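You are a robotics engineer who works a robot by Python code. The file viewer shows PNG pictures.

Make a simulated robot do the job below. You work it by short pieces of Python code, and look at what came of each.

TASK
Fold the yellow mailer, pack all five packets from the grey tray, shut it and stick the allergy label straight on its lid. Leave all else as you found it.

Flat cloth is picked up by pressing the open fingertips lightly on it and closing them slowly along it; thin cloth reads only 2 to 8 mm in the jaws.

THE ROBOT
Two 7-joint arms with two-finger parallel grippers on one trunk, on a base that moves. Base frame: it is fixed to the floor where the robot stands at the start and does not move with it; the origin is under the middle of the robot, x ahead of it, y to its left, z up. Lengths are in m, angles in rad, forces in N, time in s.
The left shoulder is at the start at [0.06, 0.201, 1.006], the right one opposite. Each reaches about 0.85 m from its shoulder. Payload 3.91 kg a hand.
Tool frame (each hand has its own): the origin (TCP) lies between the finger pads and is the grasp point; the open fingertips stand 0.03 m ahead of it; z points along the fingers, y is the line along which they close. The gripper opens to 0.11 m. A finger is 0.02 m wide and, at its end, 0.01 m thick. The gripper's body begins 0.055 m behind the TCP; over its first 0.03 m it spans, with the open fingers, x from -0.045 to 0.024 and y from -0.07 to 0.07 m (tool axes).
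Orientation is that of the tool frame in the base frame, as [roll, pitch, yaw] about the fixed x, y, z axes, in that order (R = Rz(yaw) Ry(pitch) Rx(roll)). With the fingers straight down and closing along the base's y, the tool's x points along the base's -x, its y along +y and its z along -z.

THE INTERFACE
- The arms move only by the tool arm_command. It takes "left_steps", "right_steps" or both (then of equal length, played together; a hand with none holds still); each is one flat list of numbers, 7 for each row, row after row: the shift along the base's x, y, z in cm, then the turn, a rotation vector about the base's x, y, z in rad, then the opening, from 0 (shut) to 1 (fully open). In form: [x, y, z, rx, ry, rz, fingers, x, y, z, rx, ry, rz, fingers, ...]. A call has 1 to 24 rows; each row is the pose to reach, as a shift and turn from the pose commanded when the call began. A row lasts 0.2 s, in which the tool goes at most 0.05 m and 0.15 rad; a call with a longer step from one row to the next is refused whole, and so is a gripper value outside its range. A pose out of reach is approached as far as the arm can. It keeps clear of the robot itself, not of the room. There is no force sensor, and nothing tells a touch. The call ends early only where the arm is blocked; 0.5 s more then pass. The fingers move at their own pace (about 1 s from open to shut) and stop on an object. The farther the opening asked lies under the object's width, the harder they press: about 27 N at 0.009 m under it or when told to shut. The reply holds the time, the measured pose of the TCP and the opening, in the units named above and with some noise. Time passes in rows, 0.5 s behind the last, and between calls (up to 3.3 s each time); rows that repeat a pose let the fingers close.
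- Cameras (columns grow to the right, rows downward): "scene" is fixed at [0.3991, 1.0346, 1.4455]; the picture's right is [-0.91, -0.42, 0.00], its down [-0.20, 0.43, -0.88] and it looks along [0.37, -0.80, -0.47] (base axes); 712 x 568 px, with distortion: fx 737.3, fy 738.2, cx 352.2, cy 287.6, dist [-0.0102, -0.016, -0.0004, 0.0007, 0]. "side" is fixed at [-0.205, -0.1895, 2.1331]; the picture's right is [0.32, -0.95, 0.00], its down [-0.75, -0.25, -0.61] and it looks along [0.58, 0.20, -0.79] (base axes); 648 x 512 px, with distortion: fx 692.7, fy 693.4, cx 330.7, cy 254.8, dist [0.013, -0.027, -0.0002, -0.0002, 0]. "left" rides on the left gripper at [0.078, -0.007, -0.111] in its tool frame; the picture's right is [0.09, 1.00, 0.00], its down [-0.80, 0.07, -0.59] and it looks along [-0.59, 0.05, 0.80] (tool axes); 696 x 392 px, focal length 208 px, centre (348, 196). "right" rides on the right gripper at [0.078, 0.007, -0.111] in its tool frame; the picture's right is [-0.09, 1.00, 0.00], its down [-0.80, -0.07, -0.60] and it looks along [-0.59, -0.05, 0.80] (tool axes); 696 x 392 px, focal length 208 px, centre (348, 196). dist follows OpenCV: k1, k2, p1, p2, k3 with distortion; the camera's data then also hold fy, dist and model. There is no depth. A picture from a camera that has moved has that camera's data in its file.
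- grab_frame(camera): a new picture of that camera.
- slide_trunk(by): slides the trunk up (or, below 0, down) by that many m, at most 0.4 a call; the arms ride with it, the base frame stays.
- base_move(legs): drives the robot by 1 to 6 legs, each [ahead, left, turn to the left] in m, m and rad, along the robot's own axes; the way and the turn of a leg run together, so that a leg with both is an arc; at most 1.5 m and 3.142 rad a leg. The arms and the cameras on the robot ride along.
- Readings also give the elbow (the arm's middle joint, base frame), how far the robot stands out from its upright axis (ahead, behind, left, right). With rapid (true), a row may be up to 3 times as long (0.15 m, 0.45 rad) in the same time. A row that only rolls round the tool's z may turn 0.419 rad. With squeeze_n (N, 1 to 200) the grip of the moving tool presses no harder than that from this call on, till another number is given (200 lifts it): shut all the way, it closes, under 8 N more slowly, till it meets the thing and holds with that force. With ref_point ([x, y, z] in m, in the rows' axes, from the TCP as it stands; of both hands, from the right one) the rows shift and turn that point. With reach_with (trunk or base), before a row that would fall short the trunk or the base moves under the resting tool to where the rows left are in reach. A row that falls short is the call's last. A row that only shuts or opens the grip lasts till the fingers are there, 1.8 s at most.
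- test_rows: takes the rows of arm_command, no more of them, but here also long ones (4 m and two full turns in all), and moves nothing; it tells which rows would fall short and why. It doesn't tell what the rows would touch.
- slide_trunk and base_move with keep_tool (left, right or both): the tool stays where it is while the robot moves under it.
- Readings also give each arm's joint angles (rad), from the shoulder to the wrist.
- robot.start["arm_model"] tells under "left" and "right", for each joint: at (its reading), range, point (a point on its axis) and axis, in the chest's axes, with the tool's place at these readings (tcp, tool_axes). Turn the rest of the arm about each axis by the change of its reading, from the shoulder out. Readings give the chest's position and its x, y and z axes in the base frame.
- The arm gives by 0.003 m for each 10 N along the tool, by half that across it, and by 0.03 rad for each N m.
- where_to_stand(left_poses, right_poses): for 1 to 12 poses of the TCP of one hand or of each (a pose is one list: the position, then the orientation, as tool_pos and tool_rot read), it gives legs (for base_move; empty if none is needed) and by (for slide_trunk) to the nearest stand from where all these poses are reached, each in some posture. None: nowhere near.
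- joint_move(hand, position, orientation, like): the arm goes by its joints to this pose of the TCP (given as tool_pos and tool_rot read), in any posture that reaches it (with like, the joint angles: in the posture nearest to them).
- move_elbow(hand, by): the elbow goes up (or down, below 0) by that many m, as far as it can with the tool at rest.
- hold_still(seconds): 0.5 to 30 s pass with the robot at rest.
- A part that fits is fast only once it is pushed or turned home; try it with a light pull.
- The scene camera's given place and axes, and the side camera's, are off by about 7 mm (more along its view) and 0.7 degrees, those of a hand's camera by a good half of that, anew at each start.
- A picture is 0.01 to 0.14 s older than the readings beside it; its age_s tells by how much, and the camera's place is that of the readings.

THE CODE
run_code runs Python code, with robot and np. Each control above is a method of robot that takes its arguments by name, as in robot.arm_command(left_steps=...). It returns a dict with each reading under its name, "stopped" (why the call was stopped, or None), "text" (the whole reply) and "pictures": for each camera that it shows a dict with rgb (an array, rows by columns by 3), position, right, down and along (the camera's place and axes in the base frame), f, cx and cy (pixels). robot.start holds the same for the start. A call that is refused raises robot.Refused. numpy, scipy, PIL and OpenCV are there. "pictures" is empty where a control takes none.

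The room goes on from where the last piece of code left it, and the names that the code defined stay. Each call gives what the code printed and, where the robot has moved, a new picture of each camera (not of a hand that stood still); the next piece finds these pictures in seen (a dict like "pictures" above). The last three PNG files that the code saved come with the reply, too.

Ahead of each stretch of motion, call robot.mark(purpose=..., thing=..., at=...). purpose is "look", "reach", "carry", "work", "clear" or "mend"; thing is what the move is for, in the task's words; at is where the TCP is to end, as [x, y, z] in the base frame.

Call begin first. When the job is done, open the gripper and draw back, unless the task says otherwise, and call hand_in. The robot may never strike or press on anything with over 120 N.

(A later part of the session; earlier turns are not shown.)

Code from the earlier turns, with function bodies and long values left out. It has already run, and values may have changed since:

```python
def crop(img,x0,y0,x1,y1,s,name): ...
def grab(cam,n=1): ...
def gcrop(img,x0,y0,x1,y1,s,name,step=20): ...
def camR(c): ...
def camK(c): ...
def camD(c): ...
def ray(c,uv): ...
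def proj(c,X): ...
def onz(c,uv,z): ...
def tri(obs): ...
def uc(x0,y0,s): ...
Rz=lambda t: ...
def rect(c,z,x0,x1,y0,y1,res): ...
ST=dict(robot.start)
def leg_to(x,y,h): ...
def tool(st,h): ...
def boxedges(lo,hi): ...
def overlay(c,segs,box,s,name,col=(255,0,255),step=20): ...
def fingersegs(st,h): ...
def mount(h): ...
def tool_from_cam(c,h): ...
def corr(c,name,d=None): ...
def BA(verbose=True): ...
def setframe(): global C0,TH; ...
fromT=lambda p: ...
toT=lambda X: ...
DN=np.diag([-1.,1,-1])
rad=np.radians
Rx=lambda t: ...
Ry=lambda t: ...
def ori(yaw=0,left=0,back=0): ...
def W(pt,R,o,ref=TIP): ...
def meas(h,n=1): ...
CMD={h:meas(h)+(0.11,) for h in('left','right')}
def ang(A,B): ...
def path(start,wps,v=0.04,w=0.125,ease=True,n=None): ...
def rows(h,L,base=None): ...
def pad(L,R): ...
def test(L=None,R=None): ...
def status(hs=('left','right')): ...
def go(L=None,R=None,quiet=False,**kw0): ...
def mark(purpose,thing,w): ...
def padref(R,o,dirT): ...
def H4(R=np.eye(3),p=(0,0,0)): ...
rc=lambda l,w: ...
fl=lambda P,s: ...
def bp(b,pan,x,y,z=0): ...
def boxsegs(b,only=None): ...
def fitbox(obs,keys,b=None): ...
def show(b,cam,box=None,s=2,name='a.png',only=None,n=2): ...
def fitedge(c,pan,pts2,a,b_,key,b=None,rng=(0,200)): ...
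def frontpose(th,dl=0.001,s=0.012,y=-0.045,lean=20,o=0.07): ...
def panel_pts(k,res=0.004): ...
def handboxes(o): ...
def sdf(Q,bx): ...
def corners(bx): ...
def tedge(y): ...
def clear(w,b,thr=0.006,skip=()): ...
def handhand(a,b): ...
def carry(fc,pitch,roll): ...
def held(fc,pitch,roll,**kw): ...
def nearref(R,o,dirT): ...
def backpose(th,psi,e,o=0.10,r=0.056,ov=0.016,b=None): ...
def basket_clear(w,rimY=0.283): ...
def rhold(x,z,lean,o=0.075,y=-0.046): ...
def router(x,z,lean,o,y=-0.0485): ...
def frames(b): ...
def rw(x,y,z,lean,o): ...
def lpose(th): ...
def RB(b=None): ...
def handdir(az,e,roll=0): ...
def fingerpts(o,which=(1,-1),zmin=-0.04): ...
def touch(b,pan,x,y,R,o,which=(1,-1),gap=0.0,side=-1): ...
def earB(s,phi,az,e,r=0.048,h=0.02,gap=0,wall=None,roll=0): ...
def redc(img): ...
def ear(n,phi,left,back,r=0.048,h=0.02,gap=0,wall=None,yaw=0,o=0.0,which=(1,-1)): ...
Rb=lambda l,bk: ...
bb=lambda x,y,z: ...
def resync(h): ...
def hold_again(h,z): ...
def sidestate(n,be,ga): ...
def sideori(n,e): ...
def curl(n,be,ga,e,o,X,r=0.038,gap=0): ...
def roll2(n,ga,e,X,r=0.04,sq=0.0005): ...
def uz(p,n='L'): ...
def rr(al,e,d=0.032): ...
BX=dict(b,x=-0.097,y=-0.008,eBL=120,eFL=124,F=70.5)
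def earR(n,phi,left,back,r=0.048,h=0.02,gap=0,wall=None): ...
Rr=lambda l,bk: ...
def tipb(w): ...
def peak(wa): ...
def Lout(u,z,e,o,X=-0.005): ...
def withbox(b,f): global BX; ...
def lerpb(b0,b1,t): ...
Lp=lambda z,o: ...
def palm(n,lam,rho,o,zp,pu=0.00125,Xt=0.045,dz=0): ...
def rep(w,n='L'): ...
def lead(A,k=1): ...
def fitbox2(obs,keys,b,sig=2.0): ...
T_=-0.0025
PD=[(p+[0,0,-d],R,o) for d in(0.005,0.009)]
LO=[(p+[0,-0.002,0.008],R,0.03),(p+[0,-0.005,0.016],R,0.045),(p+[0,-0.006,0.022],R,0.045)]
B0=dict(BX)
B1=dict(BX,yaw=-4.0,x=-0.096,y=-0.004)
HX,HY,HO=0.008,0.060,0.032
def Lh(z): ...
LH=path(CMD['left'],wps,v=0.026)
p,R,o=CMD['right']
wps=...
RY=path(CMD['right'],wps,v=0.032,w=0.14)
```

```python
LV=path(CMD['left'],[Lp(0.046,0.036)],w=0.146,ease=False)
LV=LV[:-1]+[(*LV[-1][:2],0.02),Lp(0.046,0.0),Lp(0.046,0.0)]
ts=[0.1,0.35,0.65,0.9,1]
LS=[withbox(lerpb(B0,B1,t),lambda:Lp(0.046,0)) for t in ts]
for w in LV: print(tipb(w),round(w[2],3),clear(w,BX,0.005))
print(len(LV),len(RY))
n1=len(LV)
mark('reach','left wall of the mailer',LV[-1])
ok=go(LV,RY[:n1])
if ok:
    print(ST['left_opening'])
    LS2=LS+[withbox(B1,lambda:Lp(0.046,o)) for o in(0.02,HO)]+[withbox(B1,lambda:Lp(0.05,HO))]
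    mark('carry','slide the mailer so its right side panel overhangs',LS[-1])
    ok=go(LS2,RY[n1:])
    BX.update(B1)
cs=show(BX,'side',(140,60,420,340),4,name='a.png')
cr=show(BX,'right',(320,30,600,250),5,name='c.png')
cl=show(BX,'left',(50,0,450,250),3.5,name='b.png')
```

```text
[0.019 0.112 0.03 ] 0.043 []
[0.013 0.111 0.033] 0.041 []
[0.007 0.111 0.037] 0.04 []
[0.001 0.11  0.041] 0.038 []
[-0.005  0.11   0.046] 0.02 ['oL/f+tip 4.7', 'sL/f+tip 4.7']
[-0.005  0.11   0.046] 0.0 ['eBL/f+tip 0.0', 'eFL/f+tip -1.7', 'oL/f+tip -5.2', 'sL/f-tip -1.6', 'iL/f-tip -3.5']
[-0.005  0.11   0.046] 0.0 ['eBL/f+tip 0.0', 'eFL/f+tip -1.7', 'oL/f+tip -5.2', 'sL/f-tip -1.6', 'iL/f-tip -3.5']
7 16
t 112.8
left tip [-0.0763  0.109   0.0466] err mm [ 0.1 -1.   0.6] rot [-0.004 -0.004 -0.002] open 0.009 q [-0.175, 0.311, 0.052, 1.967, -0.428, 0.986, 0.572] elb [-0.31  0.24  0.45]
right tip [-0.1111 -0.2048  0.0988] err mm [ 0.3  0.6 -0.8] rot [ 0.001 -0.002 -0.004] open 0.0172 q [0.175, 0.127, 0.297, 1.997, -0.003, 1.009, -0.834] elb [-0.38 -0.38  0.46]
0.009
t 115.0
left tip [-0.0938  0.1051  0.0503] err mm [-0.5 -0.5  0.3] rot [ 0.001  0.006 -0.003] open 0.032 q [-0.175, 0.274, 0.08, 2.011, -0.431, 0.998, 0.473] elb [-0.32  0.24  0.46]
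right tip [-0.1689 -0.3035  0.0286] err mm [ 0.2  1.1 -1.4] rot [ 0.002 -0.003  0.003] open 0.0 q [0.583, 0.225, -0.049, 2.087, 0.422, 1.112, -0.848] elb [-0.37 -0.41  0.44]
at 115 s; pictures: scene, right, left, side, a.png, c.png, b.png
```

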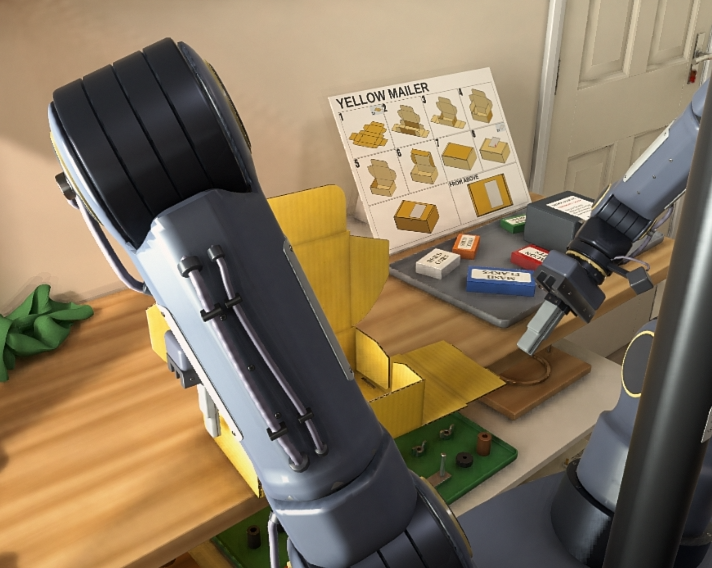

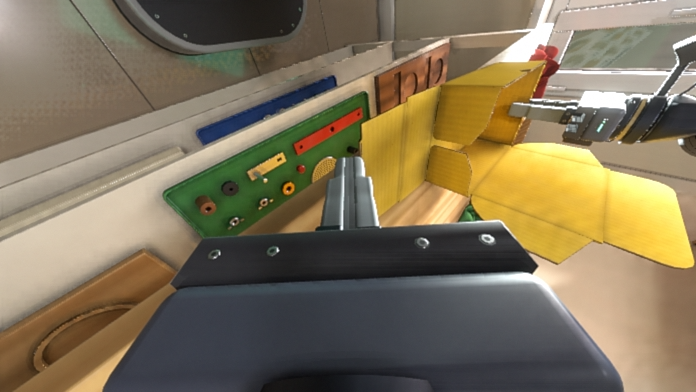

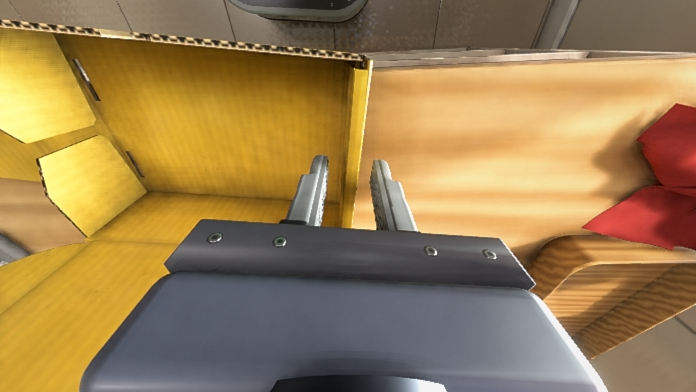

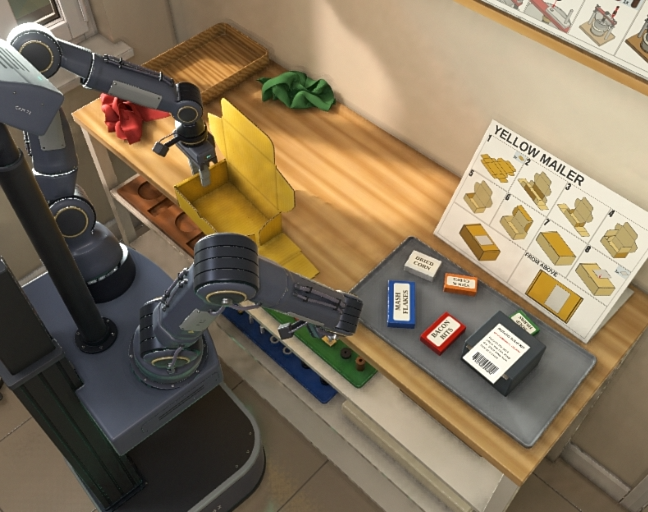

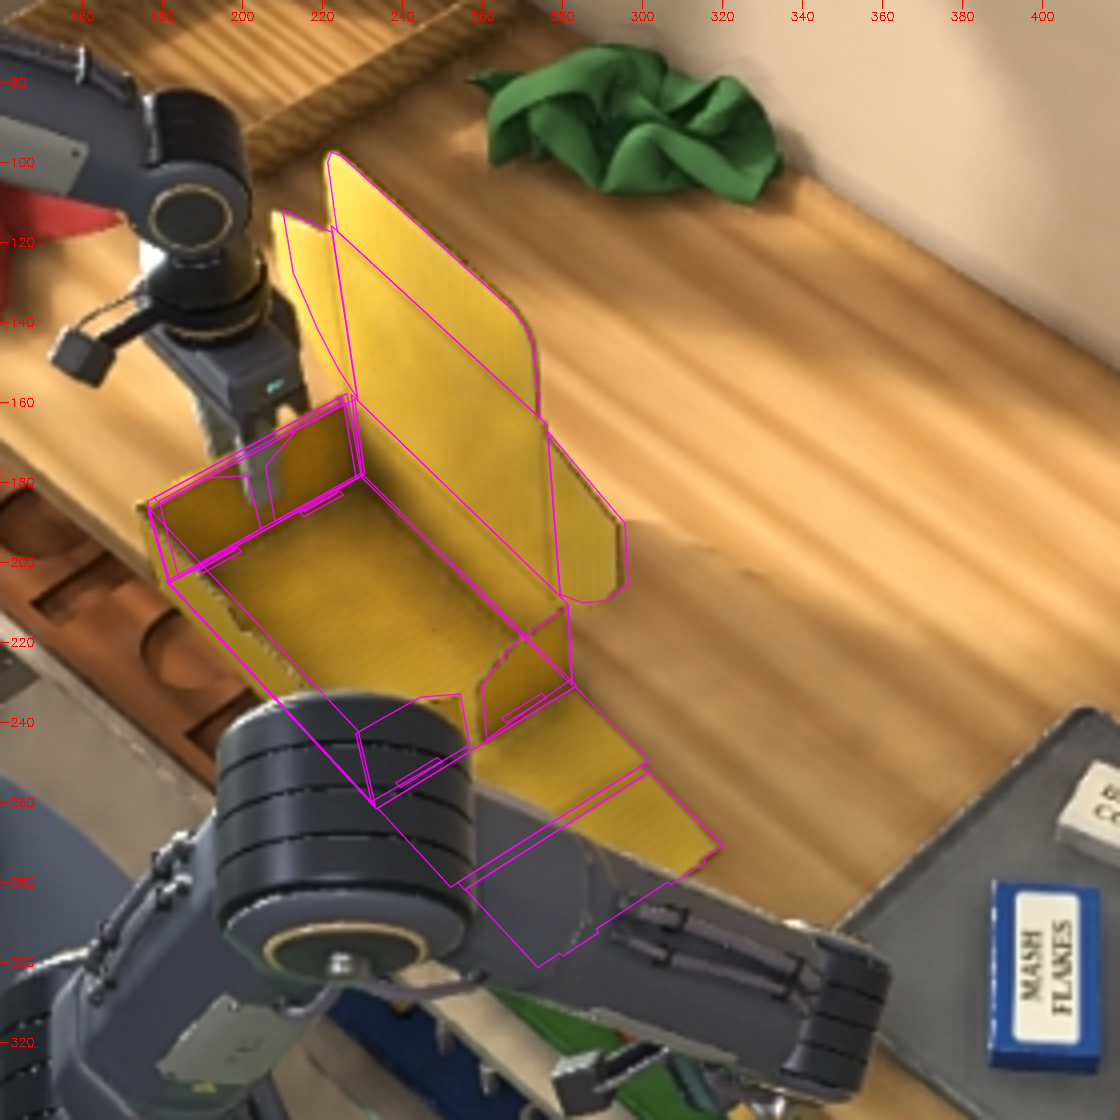

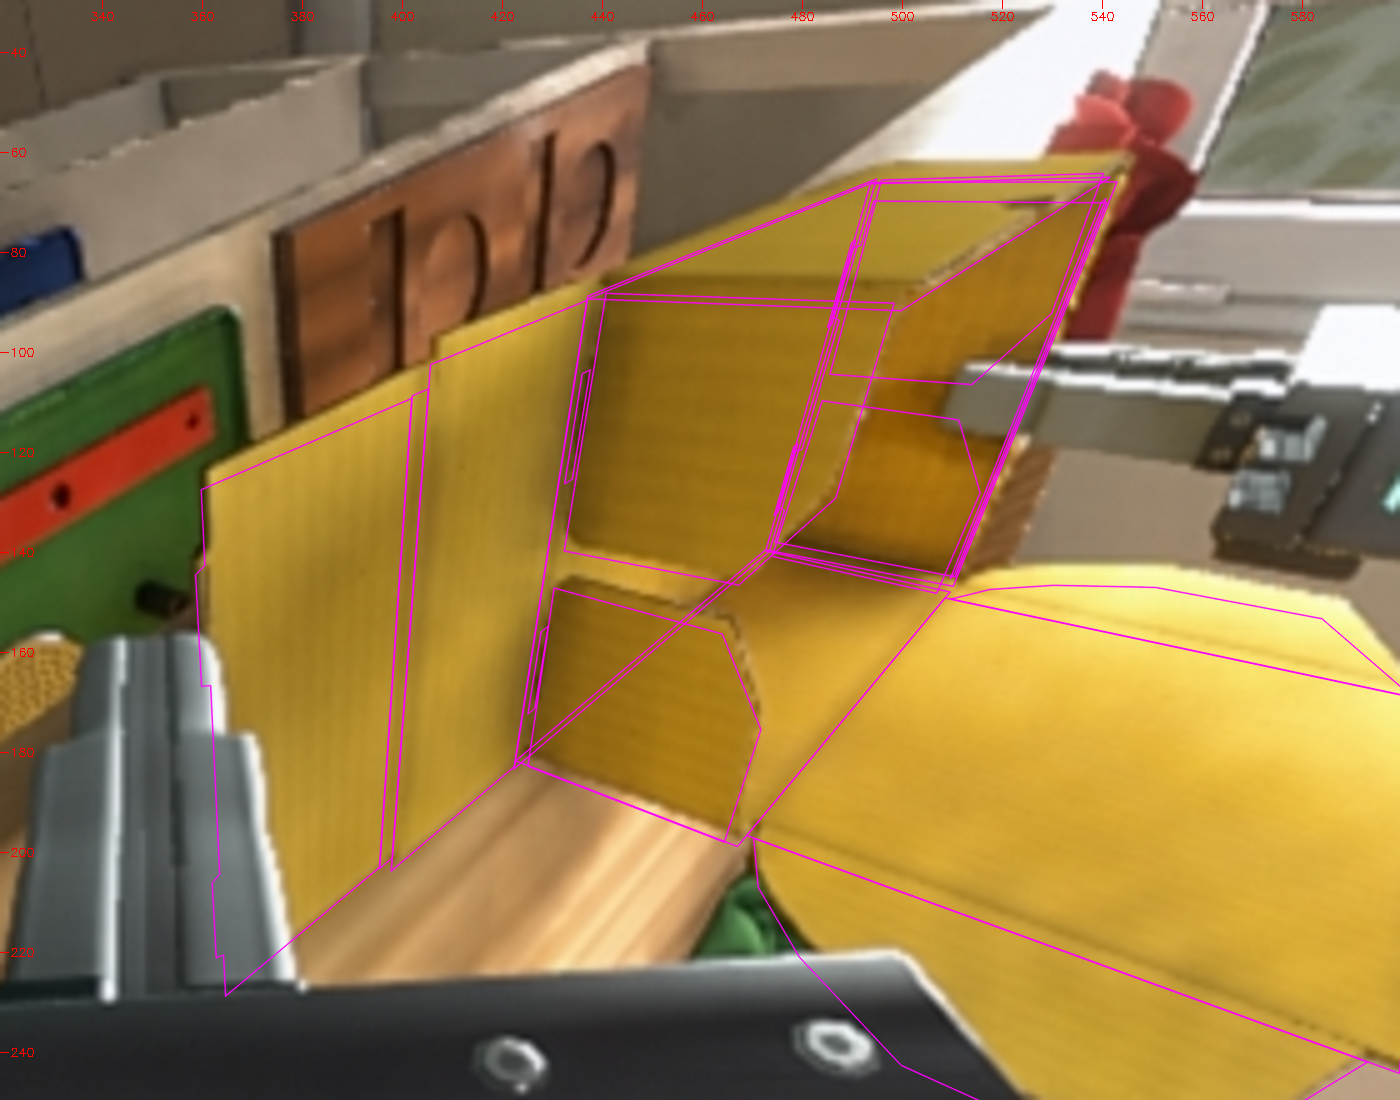

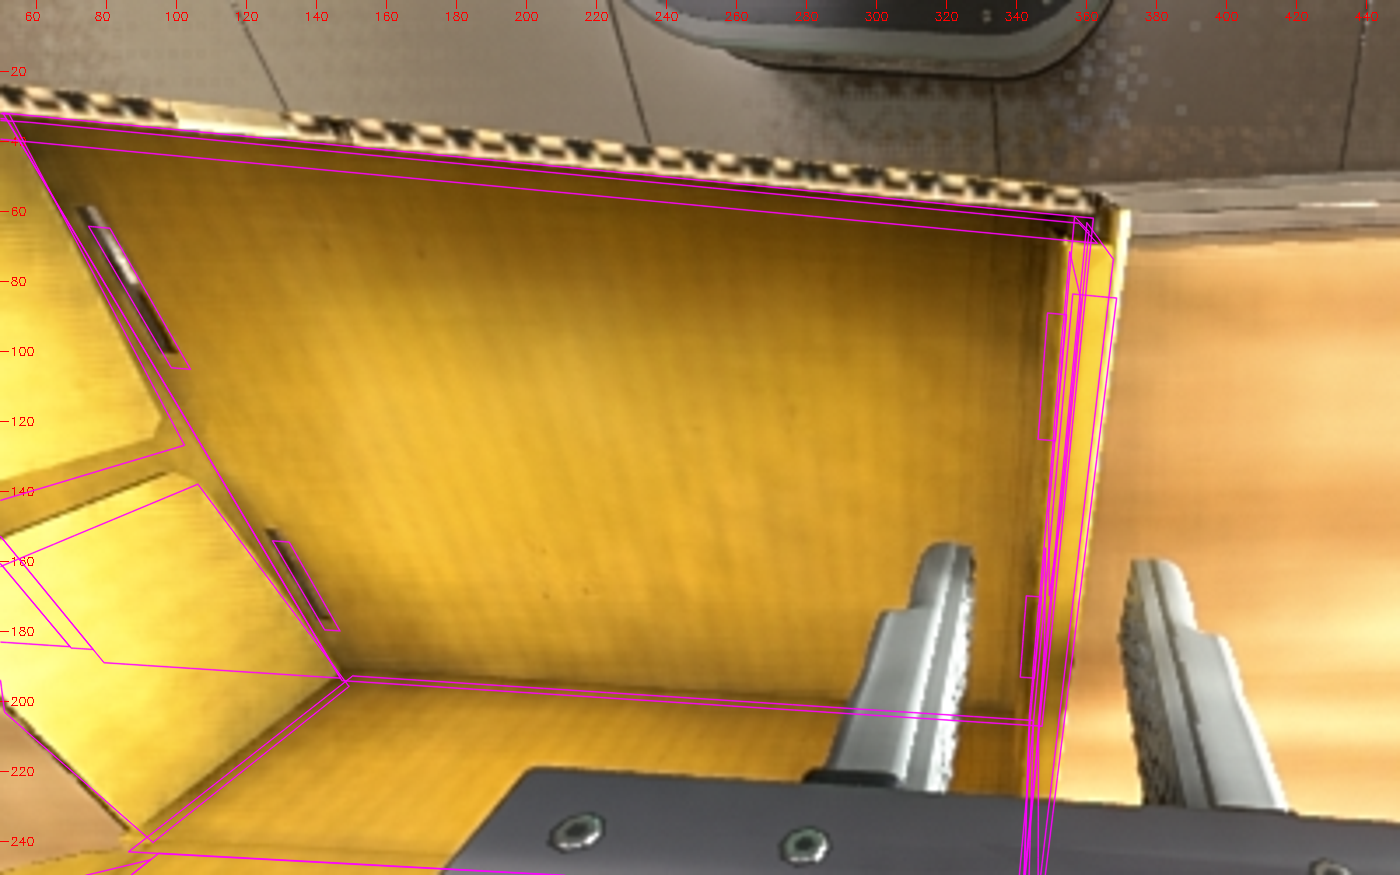

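```python
u1=uc(320,30,5);u2=uc(50,0,3.5);u3=uc(140,60,4)
obs=[(cr,('iR',0.0683,-0.0655),u1(208,470)),(cr,('oR',0.072,-0.071),u1(436,337)),(cr,('oR',0,-0.071),u1(596,276)),(cr,('oR',0,0.071),u1(520,760)),(cr,('eBR',0.067,0.004,T_),u1(562,577)),(cr,('eBR',0.067,0.052,T_),u1(729,618)),
(cr,('eFR',0.067,-0.004,T_),u1(570,542)),(cr,('F',0.07,0.11,T_),u1(908,284)),(cr,('F',0.07,-0.11,T_),u1(1130,155)),(cr,('F',0,-0.11,T_),u1(897,161)),
(cl,('base',-0.025,-0.1048),u2(178,352)),(cl,('base',-0.051,-0.1048),u2(94,206)),(cl,('base',0.025,-0.1048),u2(277,528)),(cl,('base',0.051,-0.1048),u2(333,620)),(cl,('F',0.07,-0.11,-0.00125),u2(1098,201)),(cl,('oL',0.072,0.071,T_),u2(1131,211)),
(cl,('eBR',0.067,0.004),u2(168,473)),(cl,('eBR',0,0.068),u2(130,832)),(cl,('eFR',0.067,-0.004),u2(162,436)),
(cs,('dL',0.061,-0.108),u3(273,211)),(cs,('iR',0.0683,0.0655),u3(719,848)),(cs,('F',0.07,-0.11),u3(140,508)),(cs,('base',0.072,-0.113),u3(573,686))]
b7=fitbox2(obs,['x','y','yaw','F','B','eBR','eFR','oL','lid'],BX);BX.update(b7)
wps=[Lp(0.075,HO),W(bb(0.0,0.100,0.094),RB()@ori(0),HO),W(bb(0.006,0.066,0.088),RB()@ori(0),HO),Lh(0.045),Lh(0.004)]
LH=path(CMD['left'],wps,v=0.03)+[Lh(-0.004),Lh(-0.009)]
CURL2=[(0,0,45,0,-0.05,0.049,0.006),(6,2,44,0,-0.05,0.046,0),(15,5,43,0,-0.047,0.043,0),(26,9,41,0,-0.032,0.040,0),(38,13,40,0.012,-0.015,0.040,0),(50,17,39,0.028,-0.008,0.04,0),(62,22,39,0.042,-0.005,0.04,0),(72,29,40,0.05,-0.005,0.04,0)]
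CU=[]
for st in CURL2:
    w,b=curl('R',*st);CU.append(w);print(st[:5],tipb(w),clear(w,b,0.01),handhand(LH[-1],w))
w0=CU[0];RU=path(CMD['right'],[(w0[0]+RB()@[-0.003,-0.045,0.025],w0[1],0),(w0[0]+RB()@[-0.002,-0.018,0.002],w0[1],0),w0],v=0.022)
for w in RU: print(tipb(w),clear(w,BX,0.012))
for w in LH: print(tipb(w),clear(w,BX,0.008))
test(LH,RU);test(None,RU+CU[1:])
```

```text
{'x': (-0.1021, 0.5), 'y': (-0.0037, 0.7), 'yaw': (-3.7401, 0.1), 'F': (90.0029, 0.3), 'B': (88.7294, 0.6), 'eBR': (82.3624, 1.0), 'eFR': (84.5821, 0.7), 'oL': (89.7155, 0.4), 'lid': (0.849, 1.6)} 
off [ 1.9  0.7 -0.4  2.3  0.5 -0.7] res [-0.1 -0.8  0.9  1.   0.6  0.7  1.2 -1.  -1.2  0.8 -0.4  1.6 -1.7 -0.5  2.4 -0.4 -0.1 -0.2 -2.2 -0.6 -3.1 -2.5 -0.5  2.2  0.7  2.8 -2.  -0.5 -0.2 -0.2 -0.
  0.4  1.5 -0.7  1.9  0.5  0.3 -2.4  0.1  0.2 -0.3 -0.4  0.8  0.1 -0.6  0.3]
(0, 0, 45, 0, -0.05) [-0.05  -0.248 -0.042] ['iR/f+ 3.4', 'table/motor 8.0'] (0.261, 'body/body')
(6, 2, 44, 0, -0.05) [-0.05  -0.247 -0.017] ['iR/f+ -1.0'] (0.253, 'body/f+tip')
(15, 5, 43, 0, -0.047) [-0.047 -0.242  0.01 ] ['iR/f+ -0.0'] (0.24, 'body/f+tip')
(26, 9, 41, 0, -0.032) [-0.032 -0.227  0.042] ['iR/f+ -0.1'] (0.22, 'body/f+tip')
(38, 13, 40, 0.012, -0.015) [-0.015 -0.211  0.066] ['iR/f+tip 0.1'] (0.198, 'body/f+tip')
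(50, 17, 39, 0.028, -0.008) [-0.008 -0.195  0.077] ['iR/f+tip 0.1'] (0.176, 'body/f+tip')
(62, 22, 39, 0.042, -0.005) [-0.005 -0.174  0.084] ['iR/f+tip 0.1'] (0.151, 'body/f+tip')
(72, 29, 40, 0.05, -0.005) [-0.005 -0.152  0.086] ['iR/f+tip 0.1'] (0.126, 'body/f+tip')
[-0.05  -0.304  0.016] []
[-0.052 -0.298 -0.006] []
[-0.053 -0.289 -0.024] []
[-0.052 -0.271 -0.039] ['table/motor 11.8']
[-0.051 -0.256 -0.042] ['iR/f+ 8.7', 'table/motor 8.5']
[-0.05  -0.248 -0.042] ['iR/f+ 3.4', 'table/motor 8.0']
[-0.004  0.11   0.067] []
[-0.     0.1    0.094] []
[0.005 0.07  0.09 ] []
[0.007 0.061 0.069] []
[0.008 0.06  0.036] []
[0.008 0.06  0.014] []
[0.008 0.06  0.004] ['base/f+tip 4.0', 'table/f+tip 6.4', 'table/f-tip 6.4']
[ 0.008  0.06  -0.004] ['base/f+tip -4.0', 'table/f+tip -1.6', 'table/f-tip -1.6']
[ 0.008  0.06  -0.009] ['base/f-tip -6.2', 'eBL/body 7.1', 'oL/body 4.1', 'sL/body 4.1', 'iL/body 4.1', 'table/f+tip -6.6', 'table/f-tip -6.6']
every row is in reach
every row is in reach
at 115 s; pictures: scene, side
```

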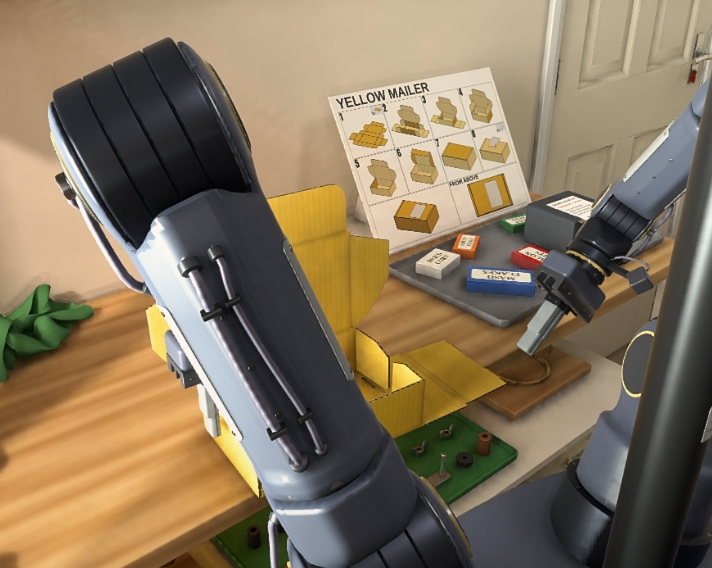

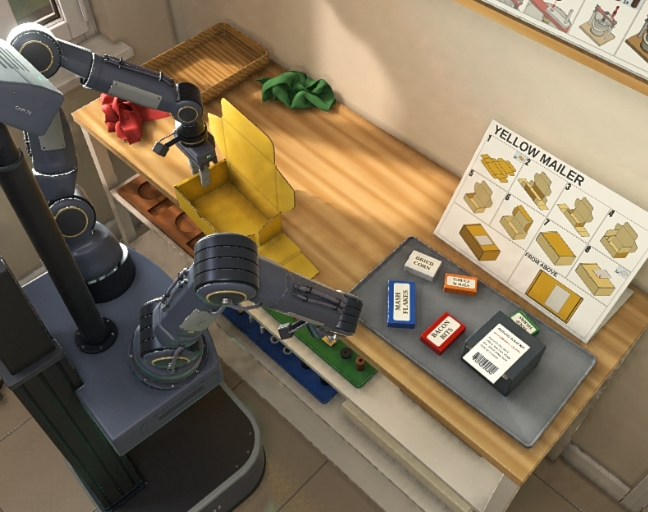

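```python
RU2=[CMD['right']]*(len(LH)-len(RU))+RU
mark('reach','underside of the right side panel of the mailer',RU[-1])
ok=go(LH,RU2)
if ok:
    CP=lead(path(CMD['right'],CU[1:],v=0.022))
    print(len(CP))
    mark('work','fold the right side wall of the mailer up',CP[-1])
    ok=go(None,CP)
b=sidestate('R',72,29);b['sR']=5;b['iR']=24
cs=show(b,'side',(160,130,340,290),7,name='a.png')
cr=show(b,'right',(250,0,600,250),4,name='c.png')
c2=show(b,'scene',(280,220,520,460),4.5,name='b.png')
```

```text
t 117.7
left tip [-0.0915  0.0569  0.0014] err mm [-1.4  1.2 10.4] rot [0.002 0.003 0.002] open 0.032 q [-0.258, 0.457, 0.079, 2.025, -0.496, 0.848, 0.665] elb [-0.26  0.21  0.44]
right tip [-0.168  -0.2476 -0.0427] err mm [ 0.2 -0.1 -0.2] rot [-0.002 -0.006 -0.002] open 0.0 q [0.583, 0.433, 0.042, 2.217, 0.536, 0.777, -0.956] elb [-0.31 -0.43  0.41]
10
t 120.6
left tip [-0.0914  0.0567  0.0014] err mm [-1.2  1.1 10.4] rot [0.002 0.003 0.004] open 0.0321 q [-0.26, 0.457, 0.079, 2.025, -0.496, 0.848, 0.667] elb [-0.26  0.21  0.44]
right tip [-0.1159 -0.1548  0.0876] err mm [1.  0.  1.1] rot [ 0.001 -0.002 -0.003] open 0.0501 q [0.297, 0.223, 0.202, 2.121, 0.614, 0.925, -0.478] elb [-0.36 -0.39  0.45]
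at 121 s; pictures: scene, right, left, side, a.png, c.png, b.png
```

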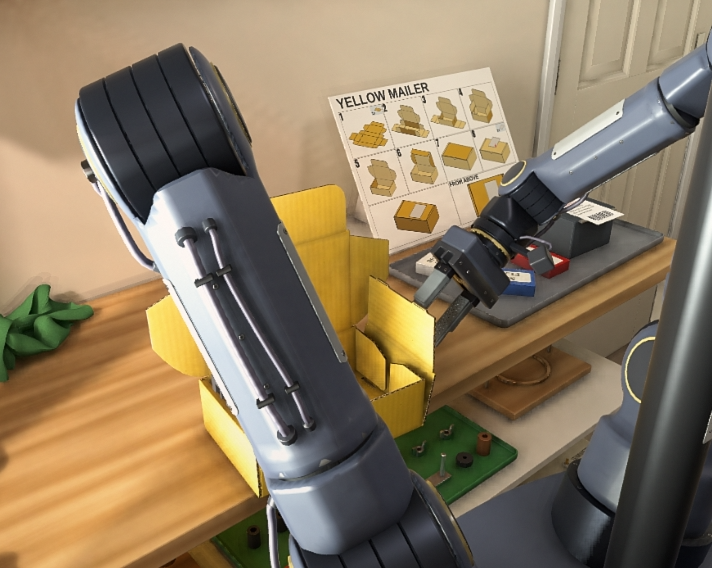

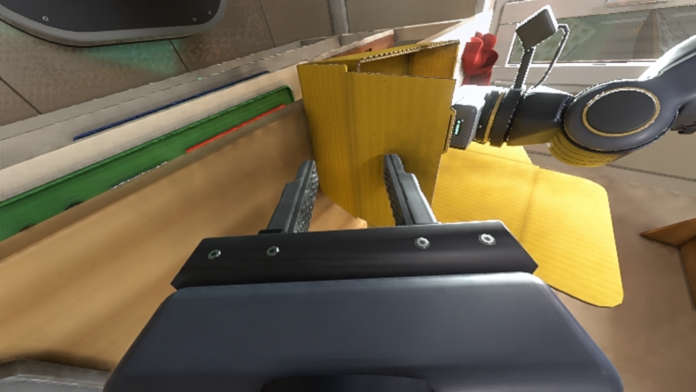

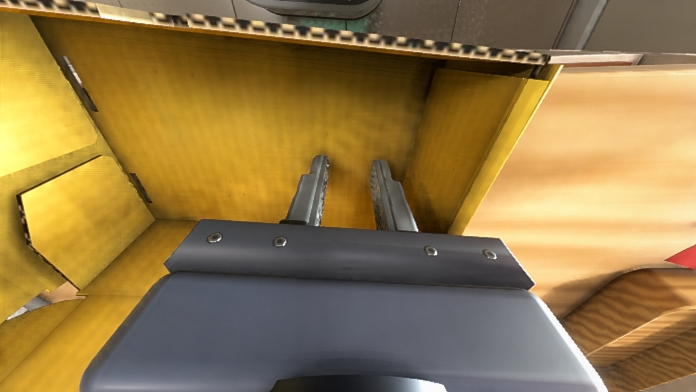

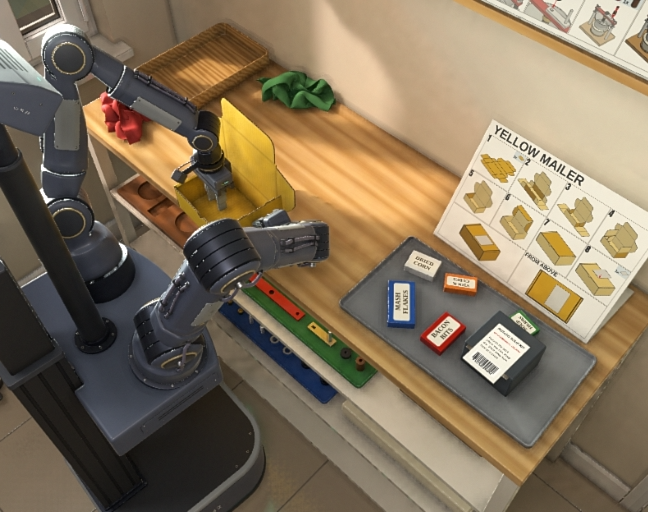

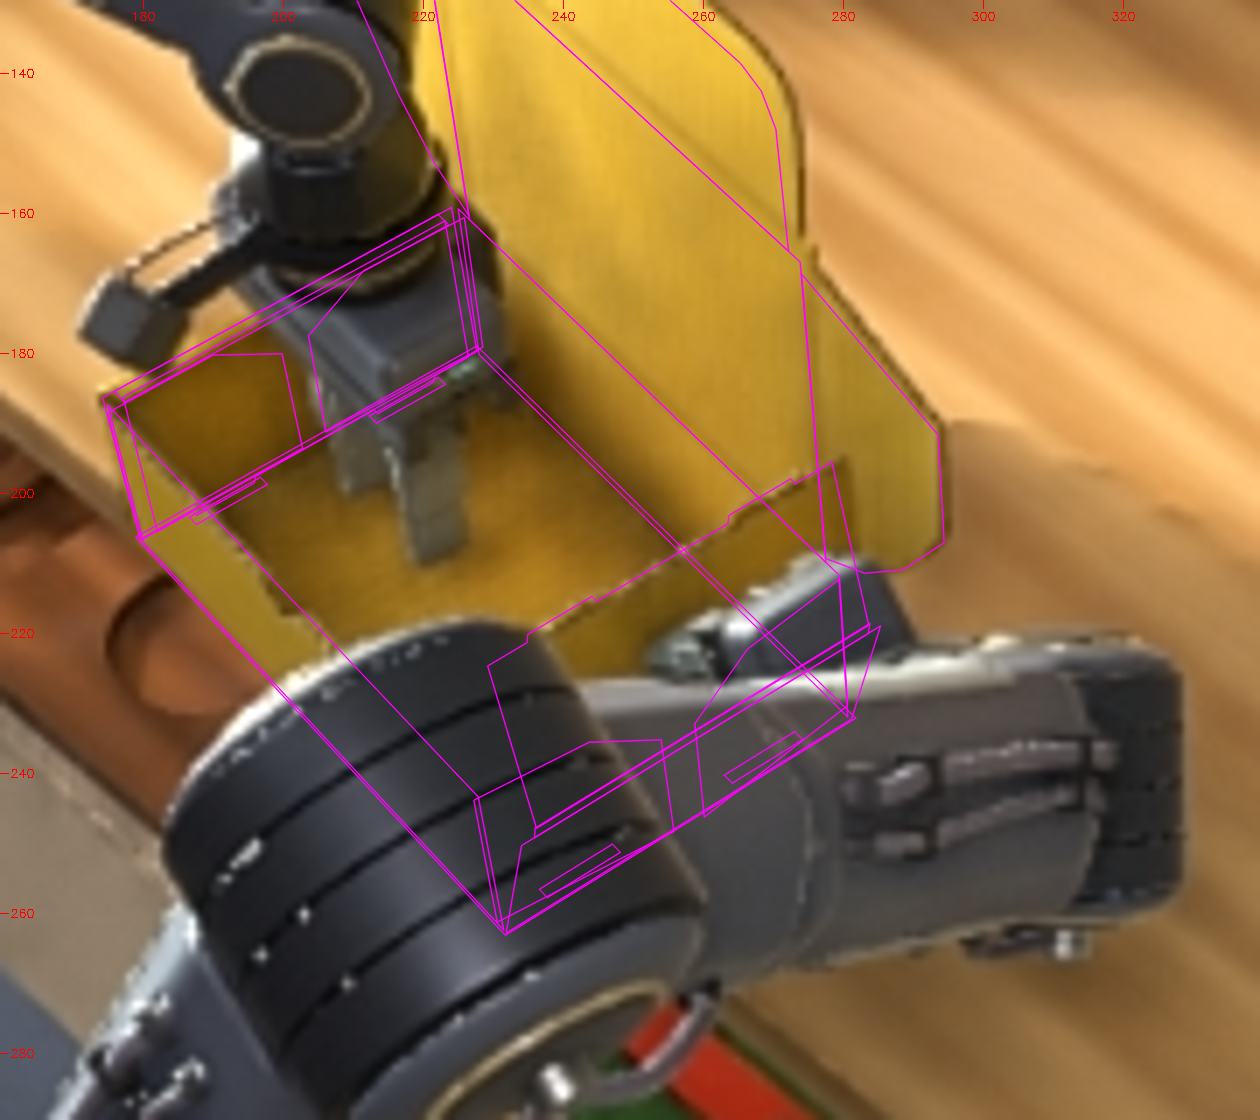

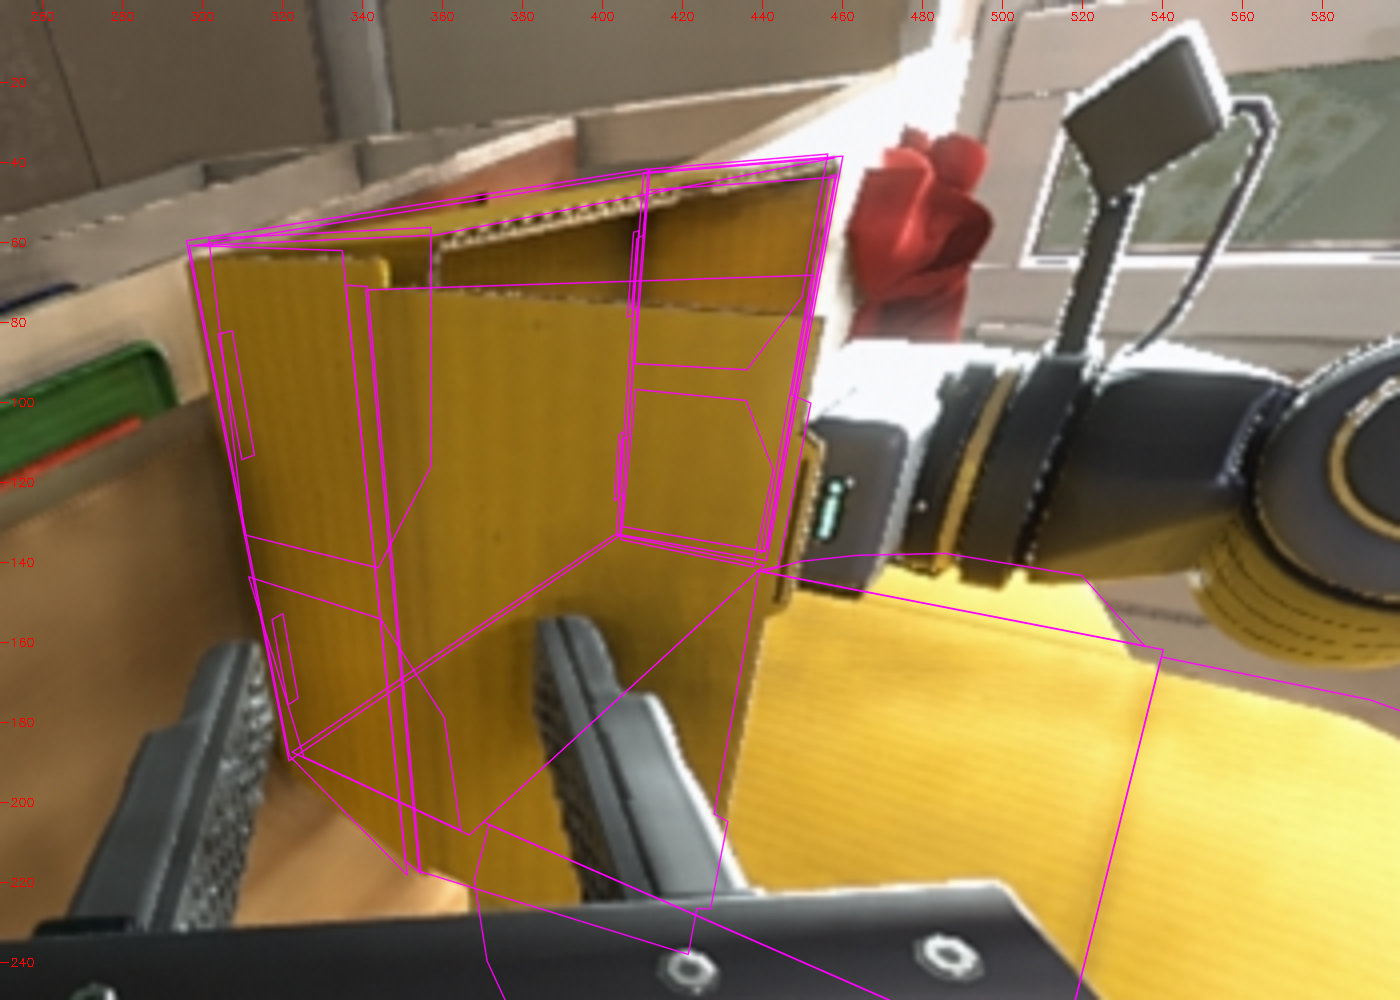

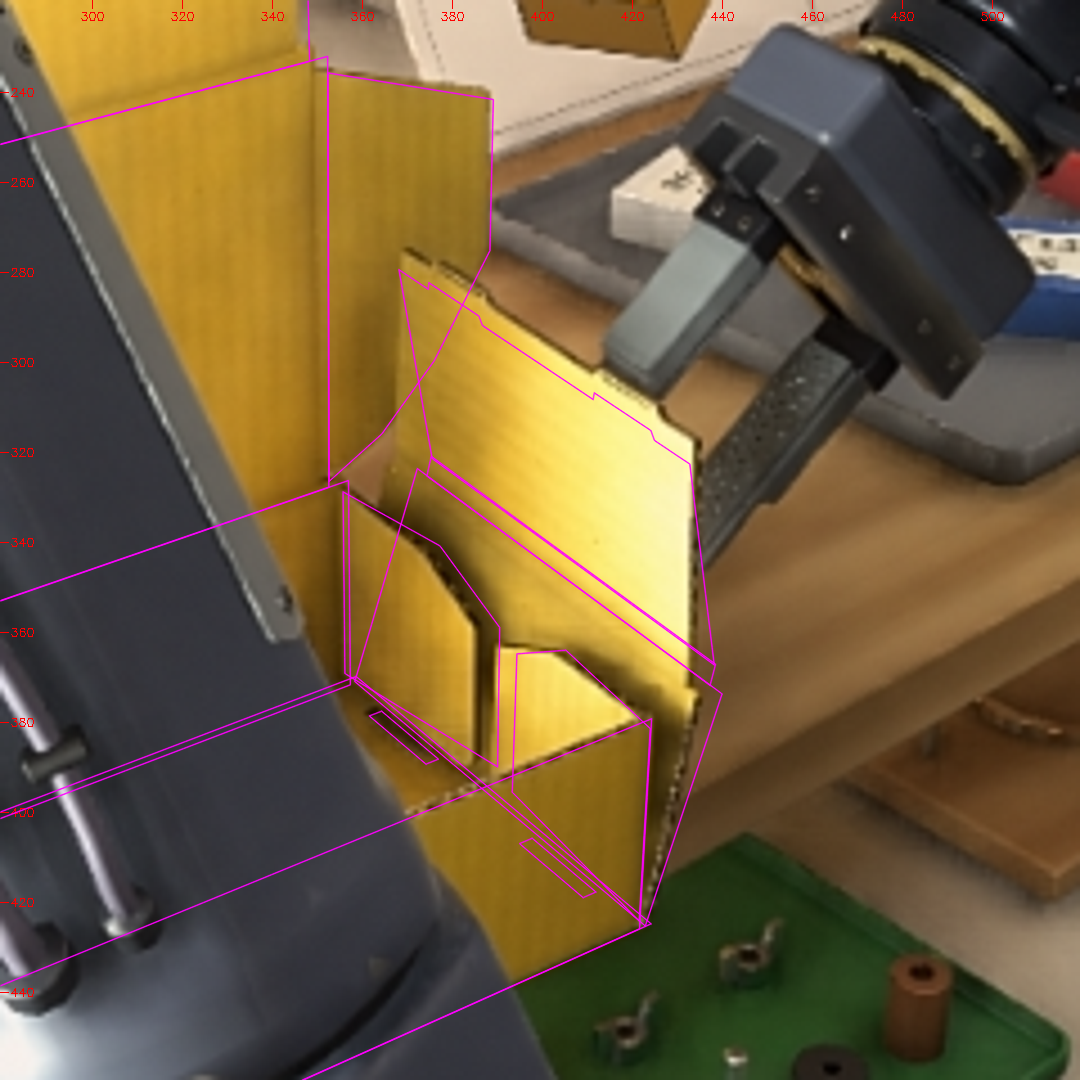

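```python
u1=uc(250,0,4);u4=uc(280,220,4.5)
obs=[(cr,('oR',0.072,-0.071,T_),u1(383,261)),(cr,('iR',0.0683,-0.0655,T_),u1(824,319)),(cr,('oR',0,-0.071,T_),u1(190,258)),(cr,('oR',0,0.071,T_),u1(292,765)),(cr,('F',0.07,0.11,-0.00125),u1(440,243)),(cr,('F',0.07,-0.11,-0.00125),u1(838,168)),
(c2,('iR',0.0683,-0.0655,-0.00125),u4(699,442)),(c2,('iR',0.0683,0.0655,-0.00125),u4(405,250)),(c2,('oR',0.072,-0.071,-0.00125),u4(698,692)),(c2,('oR',0,-0.071,-0.00125),u4(645,922)),(c2,('F',0.07,0.11,-0.00125),u4(645,718)),
(c2,('eBR',0.067,0.052),u4(475,628)),(c2,('eFR',0.067,-0.052),u4(497,646)),(c2,('eBR',0,0.068),u4(340,490))]
b8=fitbox2(obs,['x','y','F','B','eBR','eFR','oR','iR'],dict(BX,oR=78,sR=5,iR=12))
BX.update({k:b8[k] for k in('x','y','F','B','eBR','eFR')})
p,R=meas('right');o=0.05;F=frames(b8)['iR']
for y in(o/2,o/2+0.01): print(np.round((p+R@[0,y,0.03]-F[:3,3])@F[:3,:3],4))
```

```text
{'x': (-0.0985, 0.7), 'y': (-0.0033, 1.1), 'F': (89.7328, 0.5), 'B': (88.5309, 0.7), 'eBR': (87.7649, 1.1), 'eFR': (88.1391, 1.2), 'oR': (78.9214, 0.6), 'iR': (5.536, 1.4)} 
off [ 1.1 -0.4  0.7  0.3] res [-0.4  1.5  0.4 -1.7 -0.2  1.1 -0.5 -0.2  0.6  0.5 -0.1 -1.3  0.1 -0.2  0.9 -0.1 -0.9  0.1 -0.8 -0.3  0.6 -0.3  0.2  0.4  0.3  1.6 -0.8 -0.5]
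[ 0.0309 -0.0074 -0.0097]
[ 0.0385 -0.0074 -0.0032]
at 121 s; pictures: none, as the robot has not moved
```

```python
def sidestate(n,be,ga): return dict(BX,**{'o'+n:be,'s'+n:ga*0.35,'i'+n:ga*0.65})
def stick(be,ga,e,o,X=-0.007):
    b=sidestate('R',be,ga);back=be+ga<e+90
    pt=bp(b,'iR',0.0385 if back else 0.0285,X,-0.0028)
    return W(pt,sideori('R',e),o,[0,o/2+(0.01 if back else 0),0.03]),b
S_=[stick(*a) for a in[(84,18,42,0.05),(87,30,44,0.05),(88,44,47,0.047),(88,58,52,0.043),(88,72,59,0.040),(88.5,85,64,0.0365)]]
S_+=[roll2('R',ga,e,-0.007,r=0.0285) for ga,e in[(97,65),(108,65),(120,66),(131,69),(142,73),(151,78)]]
os_=[w[2] for w,_ in S_];print(np.round(os_,4))
P_=[(palm('R',lam,rho,o,zp,0.0015,Xt),sidestate('R',90,ga)) for lam,rho,o,zp,Xt,ga in[(5,-6,0.0225,0.053,-0.003,156),(12,-1,0.0225,0.046,0.004,160),(19,3.5,0.0225,0.037,0.014,164),(26,8,0.0225,0.026,0.026,169),(32.5,12,0.0225,0.016,0.038,174),(38,15,0.0225,0.008,0.047,179)]]
prev=CMD['right']
for w,b in S_+P_:
    print(*rep(w,'R')[:6],round(w[2],4),round(np.linalg.norm(w[0]-prev[0]),3),round(ang(w[1],prev[1]),3),clear(w,b,0.004,skip=('sR',)),handhand(CMD['left'],w));prev=w
test(None,[w for w,_ in S_+P_])
```

```text
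[0.05   0.05   0.047  0.043  0.04   0.0365 0.0362 0.0356 0.0333 0.0297 0.0253 0.0213]
in [-0.017  0.008  0.107] inlow 0.115 out [-0.017  0.041  0.07 ] 0.05 0.016 0.035 ['iR/f+tip 1.0'] (0.11, 'body/f+tip')
in [-0.017 -0.006  0.105] inlow 0.112 out [-0.017  0.029  0.069] 0.05 0.014 0.035 ['iR/f+tip 1.0'] (0.096, 'body/f+tip')
in [-0.017 -0.016  0.1  ] inlow 0.107 out [-0.017  0.018  0.068] 0.047 0.012 0.052 ['iR/f+tip 0.6'] (0.086, 'body/f+tip')
in [-0.017 -0.022  0.094] inlow 0.1 out [-0.017  0.012  0.068] 0.043 0.008 0.087 ['iR/f+tip 0.5'] (0.079, 'body/f+tip')
in [-0.017 -0.026  0.088] inlow 0.093 out [-0.017  0.008  0.067] 0.04 0.007 0.122 ['iR/f+tip 0.5'] (0.075, 'body/f+tip')
in [-0.017 -0.029  0.081] inlow 0.086 out [-0.017  0.003  0.065] 0.0365 0.007 0.087 ['oR/f-tip 1.0', 'iR/f+tip 0.5'] (0.071, 'body/f+tip')
in [-0.017 -0.032  0.074] inlow 0.078 out [-0.017  0.001  0.059] 0.0362 0.007 0.017 ['eFR/f-tip 0.8', 'oR/f-tip -0.4', 'iR/f+tip 0.2'] (0.068, 'body/f+tip')
in [-0.017 -0.031  0.068] inlow 0.072 out [-0.017  0.001  0.053] 0.0356 0.006 0.0 ['eBR/f-tip 2.5', 'eFR/f-tip 0.6', 'oR/f-tip 0.2', 'iR/f+tip 0.2'] (0.069, 'body/f+tip')
in [-0.017 -0.03   0.062] inlow 0.066 out [-0.017  0.001  0.049] 0.0333 0.005 0.017 ['eBR/f-tip 2.4', 'eFR/f-tip 0.4', 'oR/f-tip 0.3', 'iR/f+tip 0.2'] (0.071, 'body/f+tip')
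in [-0.017 -0.027  0.058] inlow 0.061 out [-0.017  0.001  0.047] 0.0297 0.003 0.052 ['eBR/f-tip 2.3', 'eFR/f-tip 0.4', 'oR/f-tip -0.4', 'iR/f+tip 0.2'] (0.074, 'body/f+tip')
in [-0.017 -0.023  0.053] inlow 0.056 out [-0.017  0.001  0.046] 0.0253 0.002 0.07 ['eBR/f-tip 2.3', 'eFR/f-tip 0.7', 'oR/f-tip -0.2', 'iR/f+tip 0.2'] (0.069, 'body/body')
in [-0.017 -0.02   0.05 ] inlow 0.052 out [-0.017  0.001  0.046] 0.0213 0.001 0.087 ['eBR/f-tip 2.3', 'eFR/f-tip 0.6', 'oR/f-tip -0.2', 'iR/f+tip 0.2'] (0.061, 'body/body')
in [-0.013 -0.024  0.044] inlow 0.045 out [-0.013 -0.002  0.042] 0.0225 0.008 0.136 ['eBR/f-tip -1.9', 'eFR/f-tip -1.8', 'oR/f-tip -2.3', 'iR/f+tip 3.7'] (0.045, 'body/body')
in [-0.006 -0.022  0.038] inlow 0.038 out [-0.006  0.001  0.038] 0.0225 0.005 0.15 ['eBR/f-tip 0.2', 'eFR/f-tip 0.6', 'oR/f-tip -0.2', 'iR/f+tip 1.7'] (0.038, 'body/body')
in [ 0.005 -0.019  0.032] inlow 0.031 out [0.005 0.004 0.033] 0.0225 0.008 0.145 ['eBR/f-tip 1.9', 'eFR/f-tip 3.8', 'oR/f- 0.4', 'iR/f+tip 0.0'] (0.033, 'body/body')
in [ 0.017 -0.015  0.025] inlow 0.024 out [0.017 0.008 0.028] 0.0225 0.011 0.145 ['eBR/f- 2.7', 'oR/f- 0.5', 'iR/f+tip -1.0'] (0.029, 'body/body')
in [ 0.03 -0.01  0.02] inlow 0.018 out [0.03  0.012 0.025] 0.0225 0.011 0.133 ['eBR/f- 3.0', 'oR/f- 0.6', 'iR/f+tip -1.3'] (0.024, 'body/body')
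in [ 0.039 -0.007  0.018] inlow 0.015 out [0.039 0.015 0.023] 0.0225 0.008 0.109 ['eBR/f- 3.0', 'oR/f- 0.6', 'iR/f+tip -0.5', 'iR/body 3.3'] (0.021, 'body/body')
every row is in reach
at 121 s; pictures: scene, side
```

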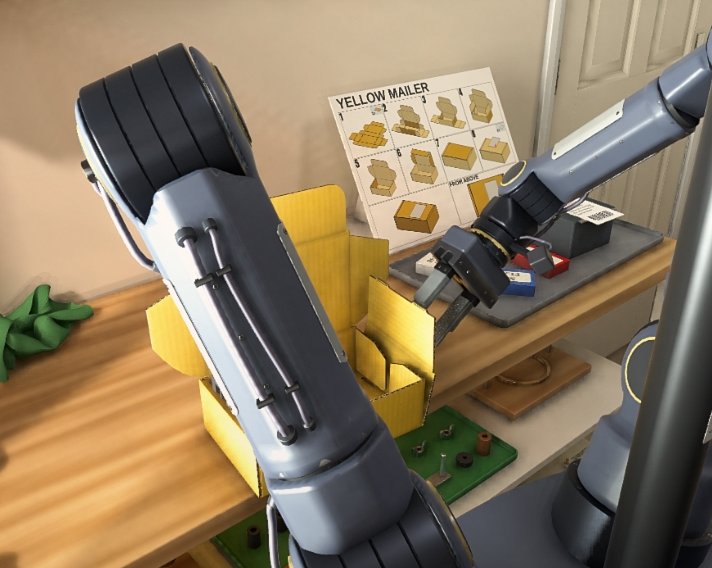

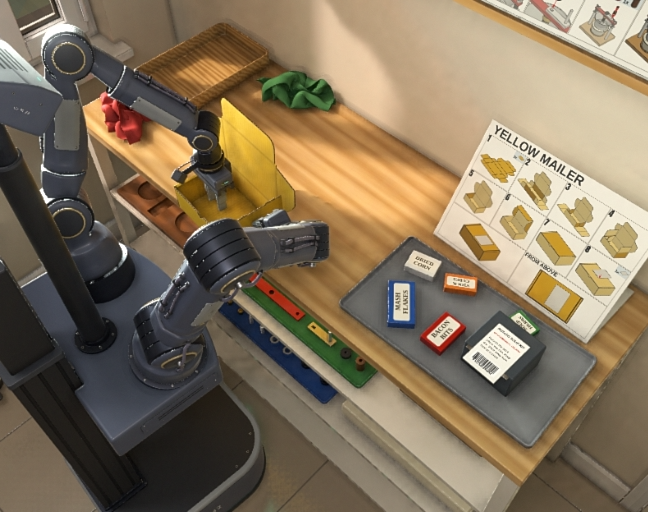

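```python
os2=[0.05,0.047,0.044,0.040,0.0365,0.0365,0.0365,0.0335,0.030,0.026,0.0215,0.0215]
SR=[(w[0],w[1],o) for (w,_),o in zip(S_,os2)]
mark('work','roll the right inner wall of the mailer down',SR[-1])
ok=go(None,SR)
b=sidestate('R',90,151)
cl=show(b,'left',(0,0,350,330),3.5,name='a.png')
cr=show(b,'right',(250,0,600,250),4,name='c.png')
c2=show(b,'scene',(280,220,520,460),4.5,name='b.png')
```

```text
t 123.4
left tip [-0.0914  0.0567  0.0015] err mm [-1.2  1.  10.5] rot [0.001 0.001 0.004] open 0.0321 q [-0.26, 0.457, 0.079, 2.025, -0.496, 0.848, 0.667] elb [-0.26  0.21  0.44]
right tip [-0.1115 -0.1061  0.0511] err mm [ 0.8 -0.2  3. ] rot [-0.004 -0.01  -0.002] open 0.022 q [-0.4, 0.367, 0.068, 2.011, -0.216, 0.827, 0.646] elb [-0.31 -0.32  0.46]
at 124 s; pictures: scene, right, side, a.png, c.png, b.png
```

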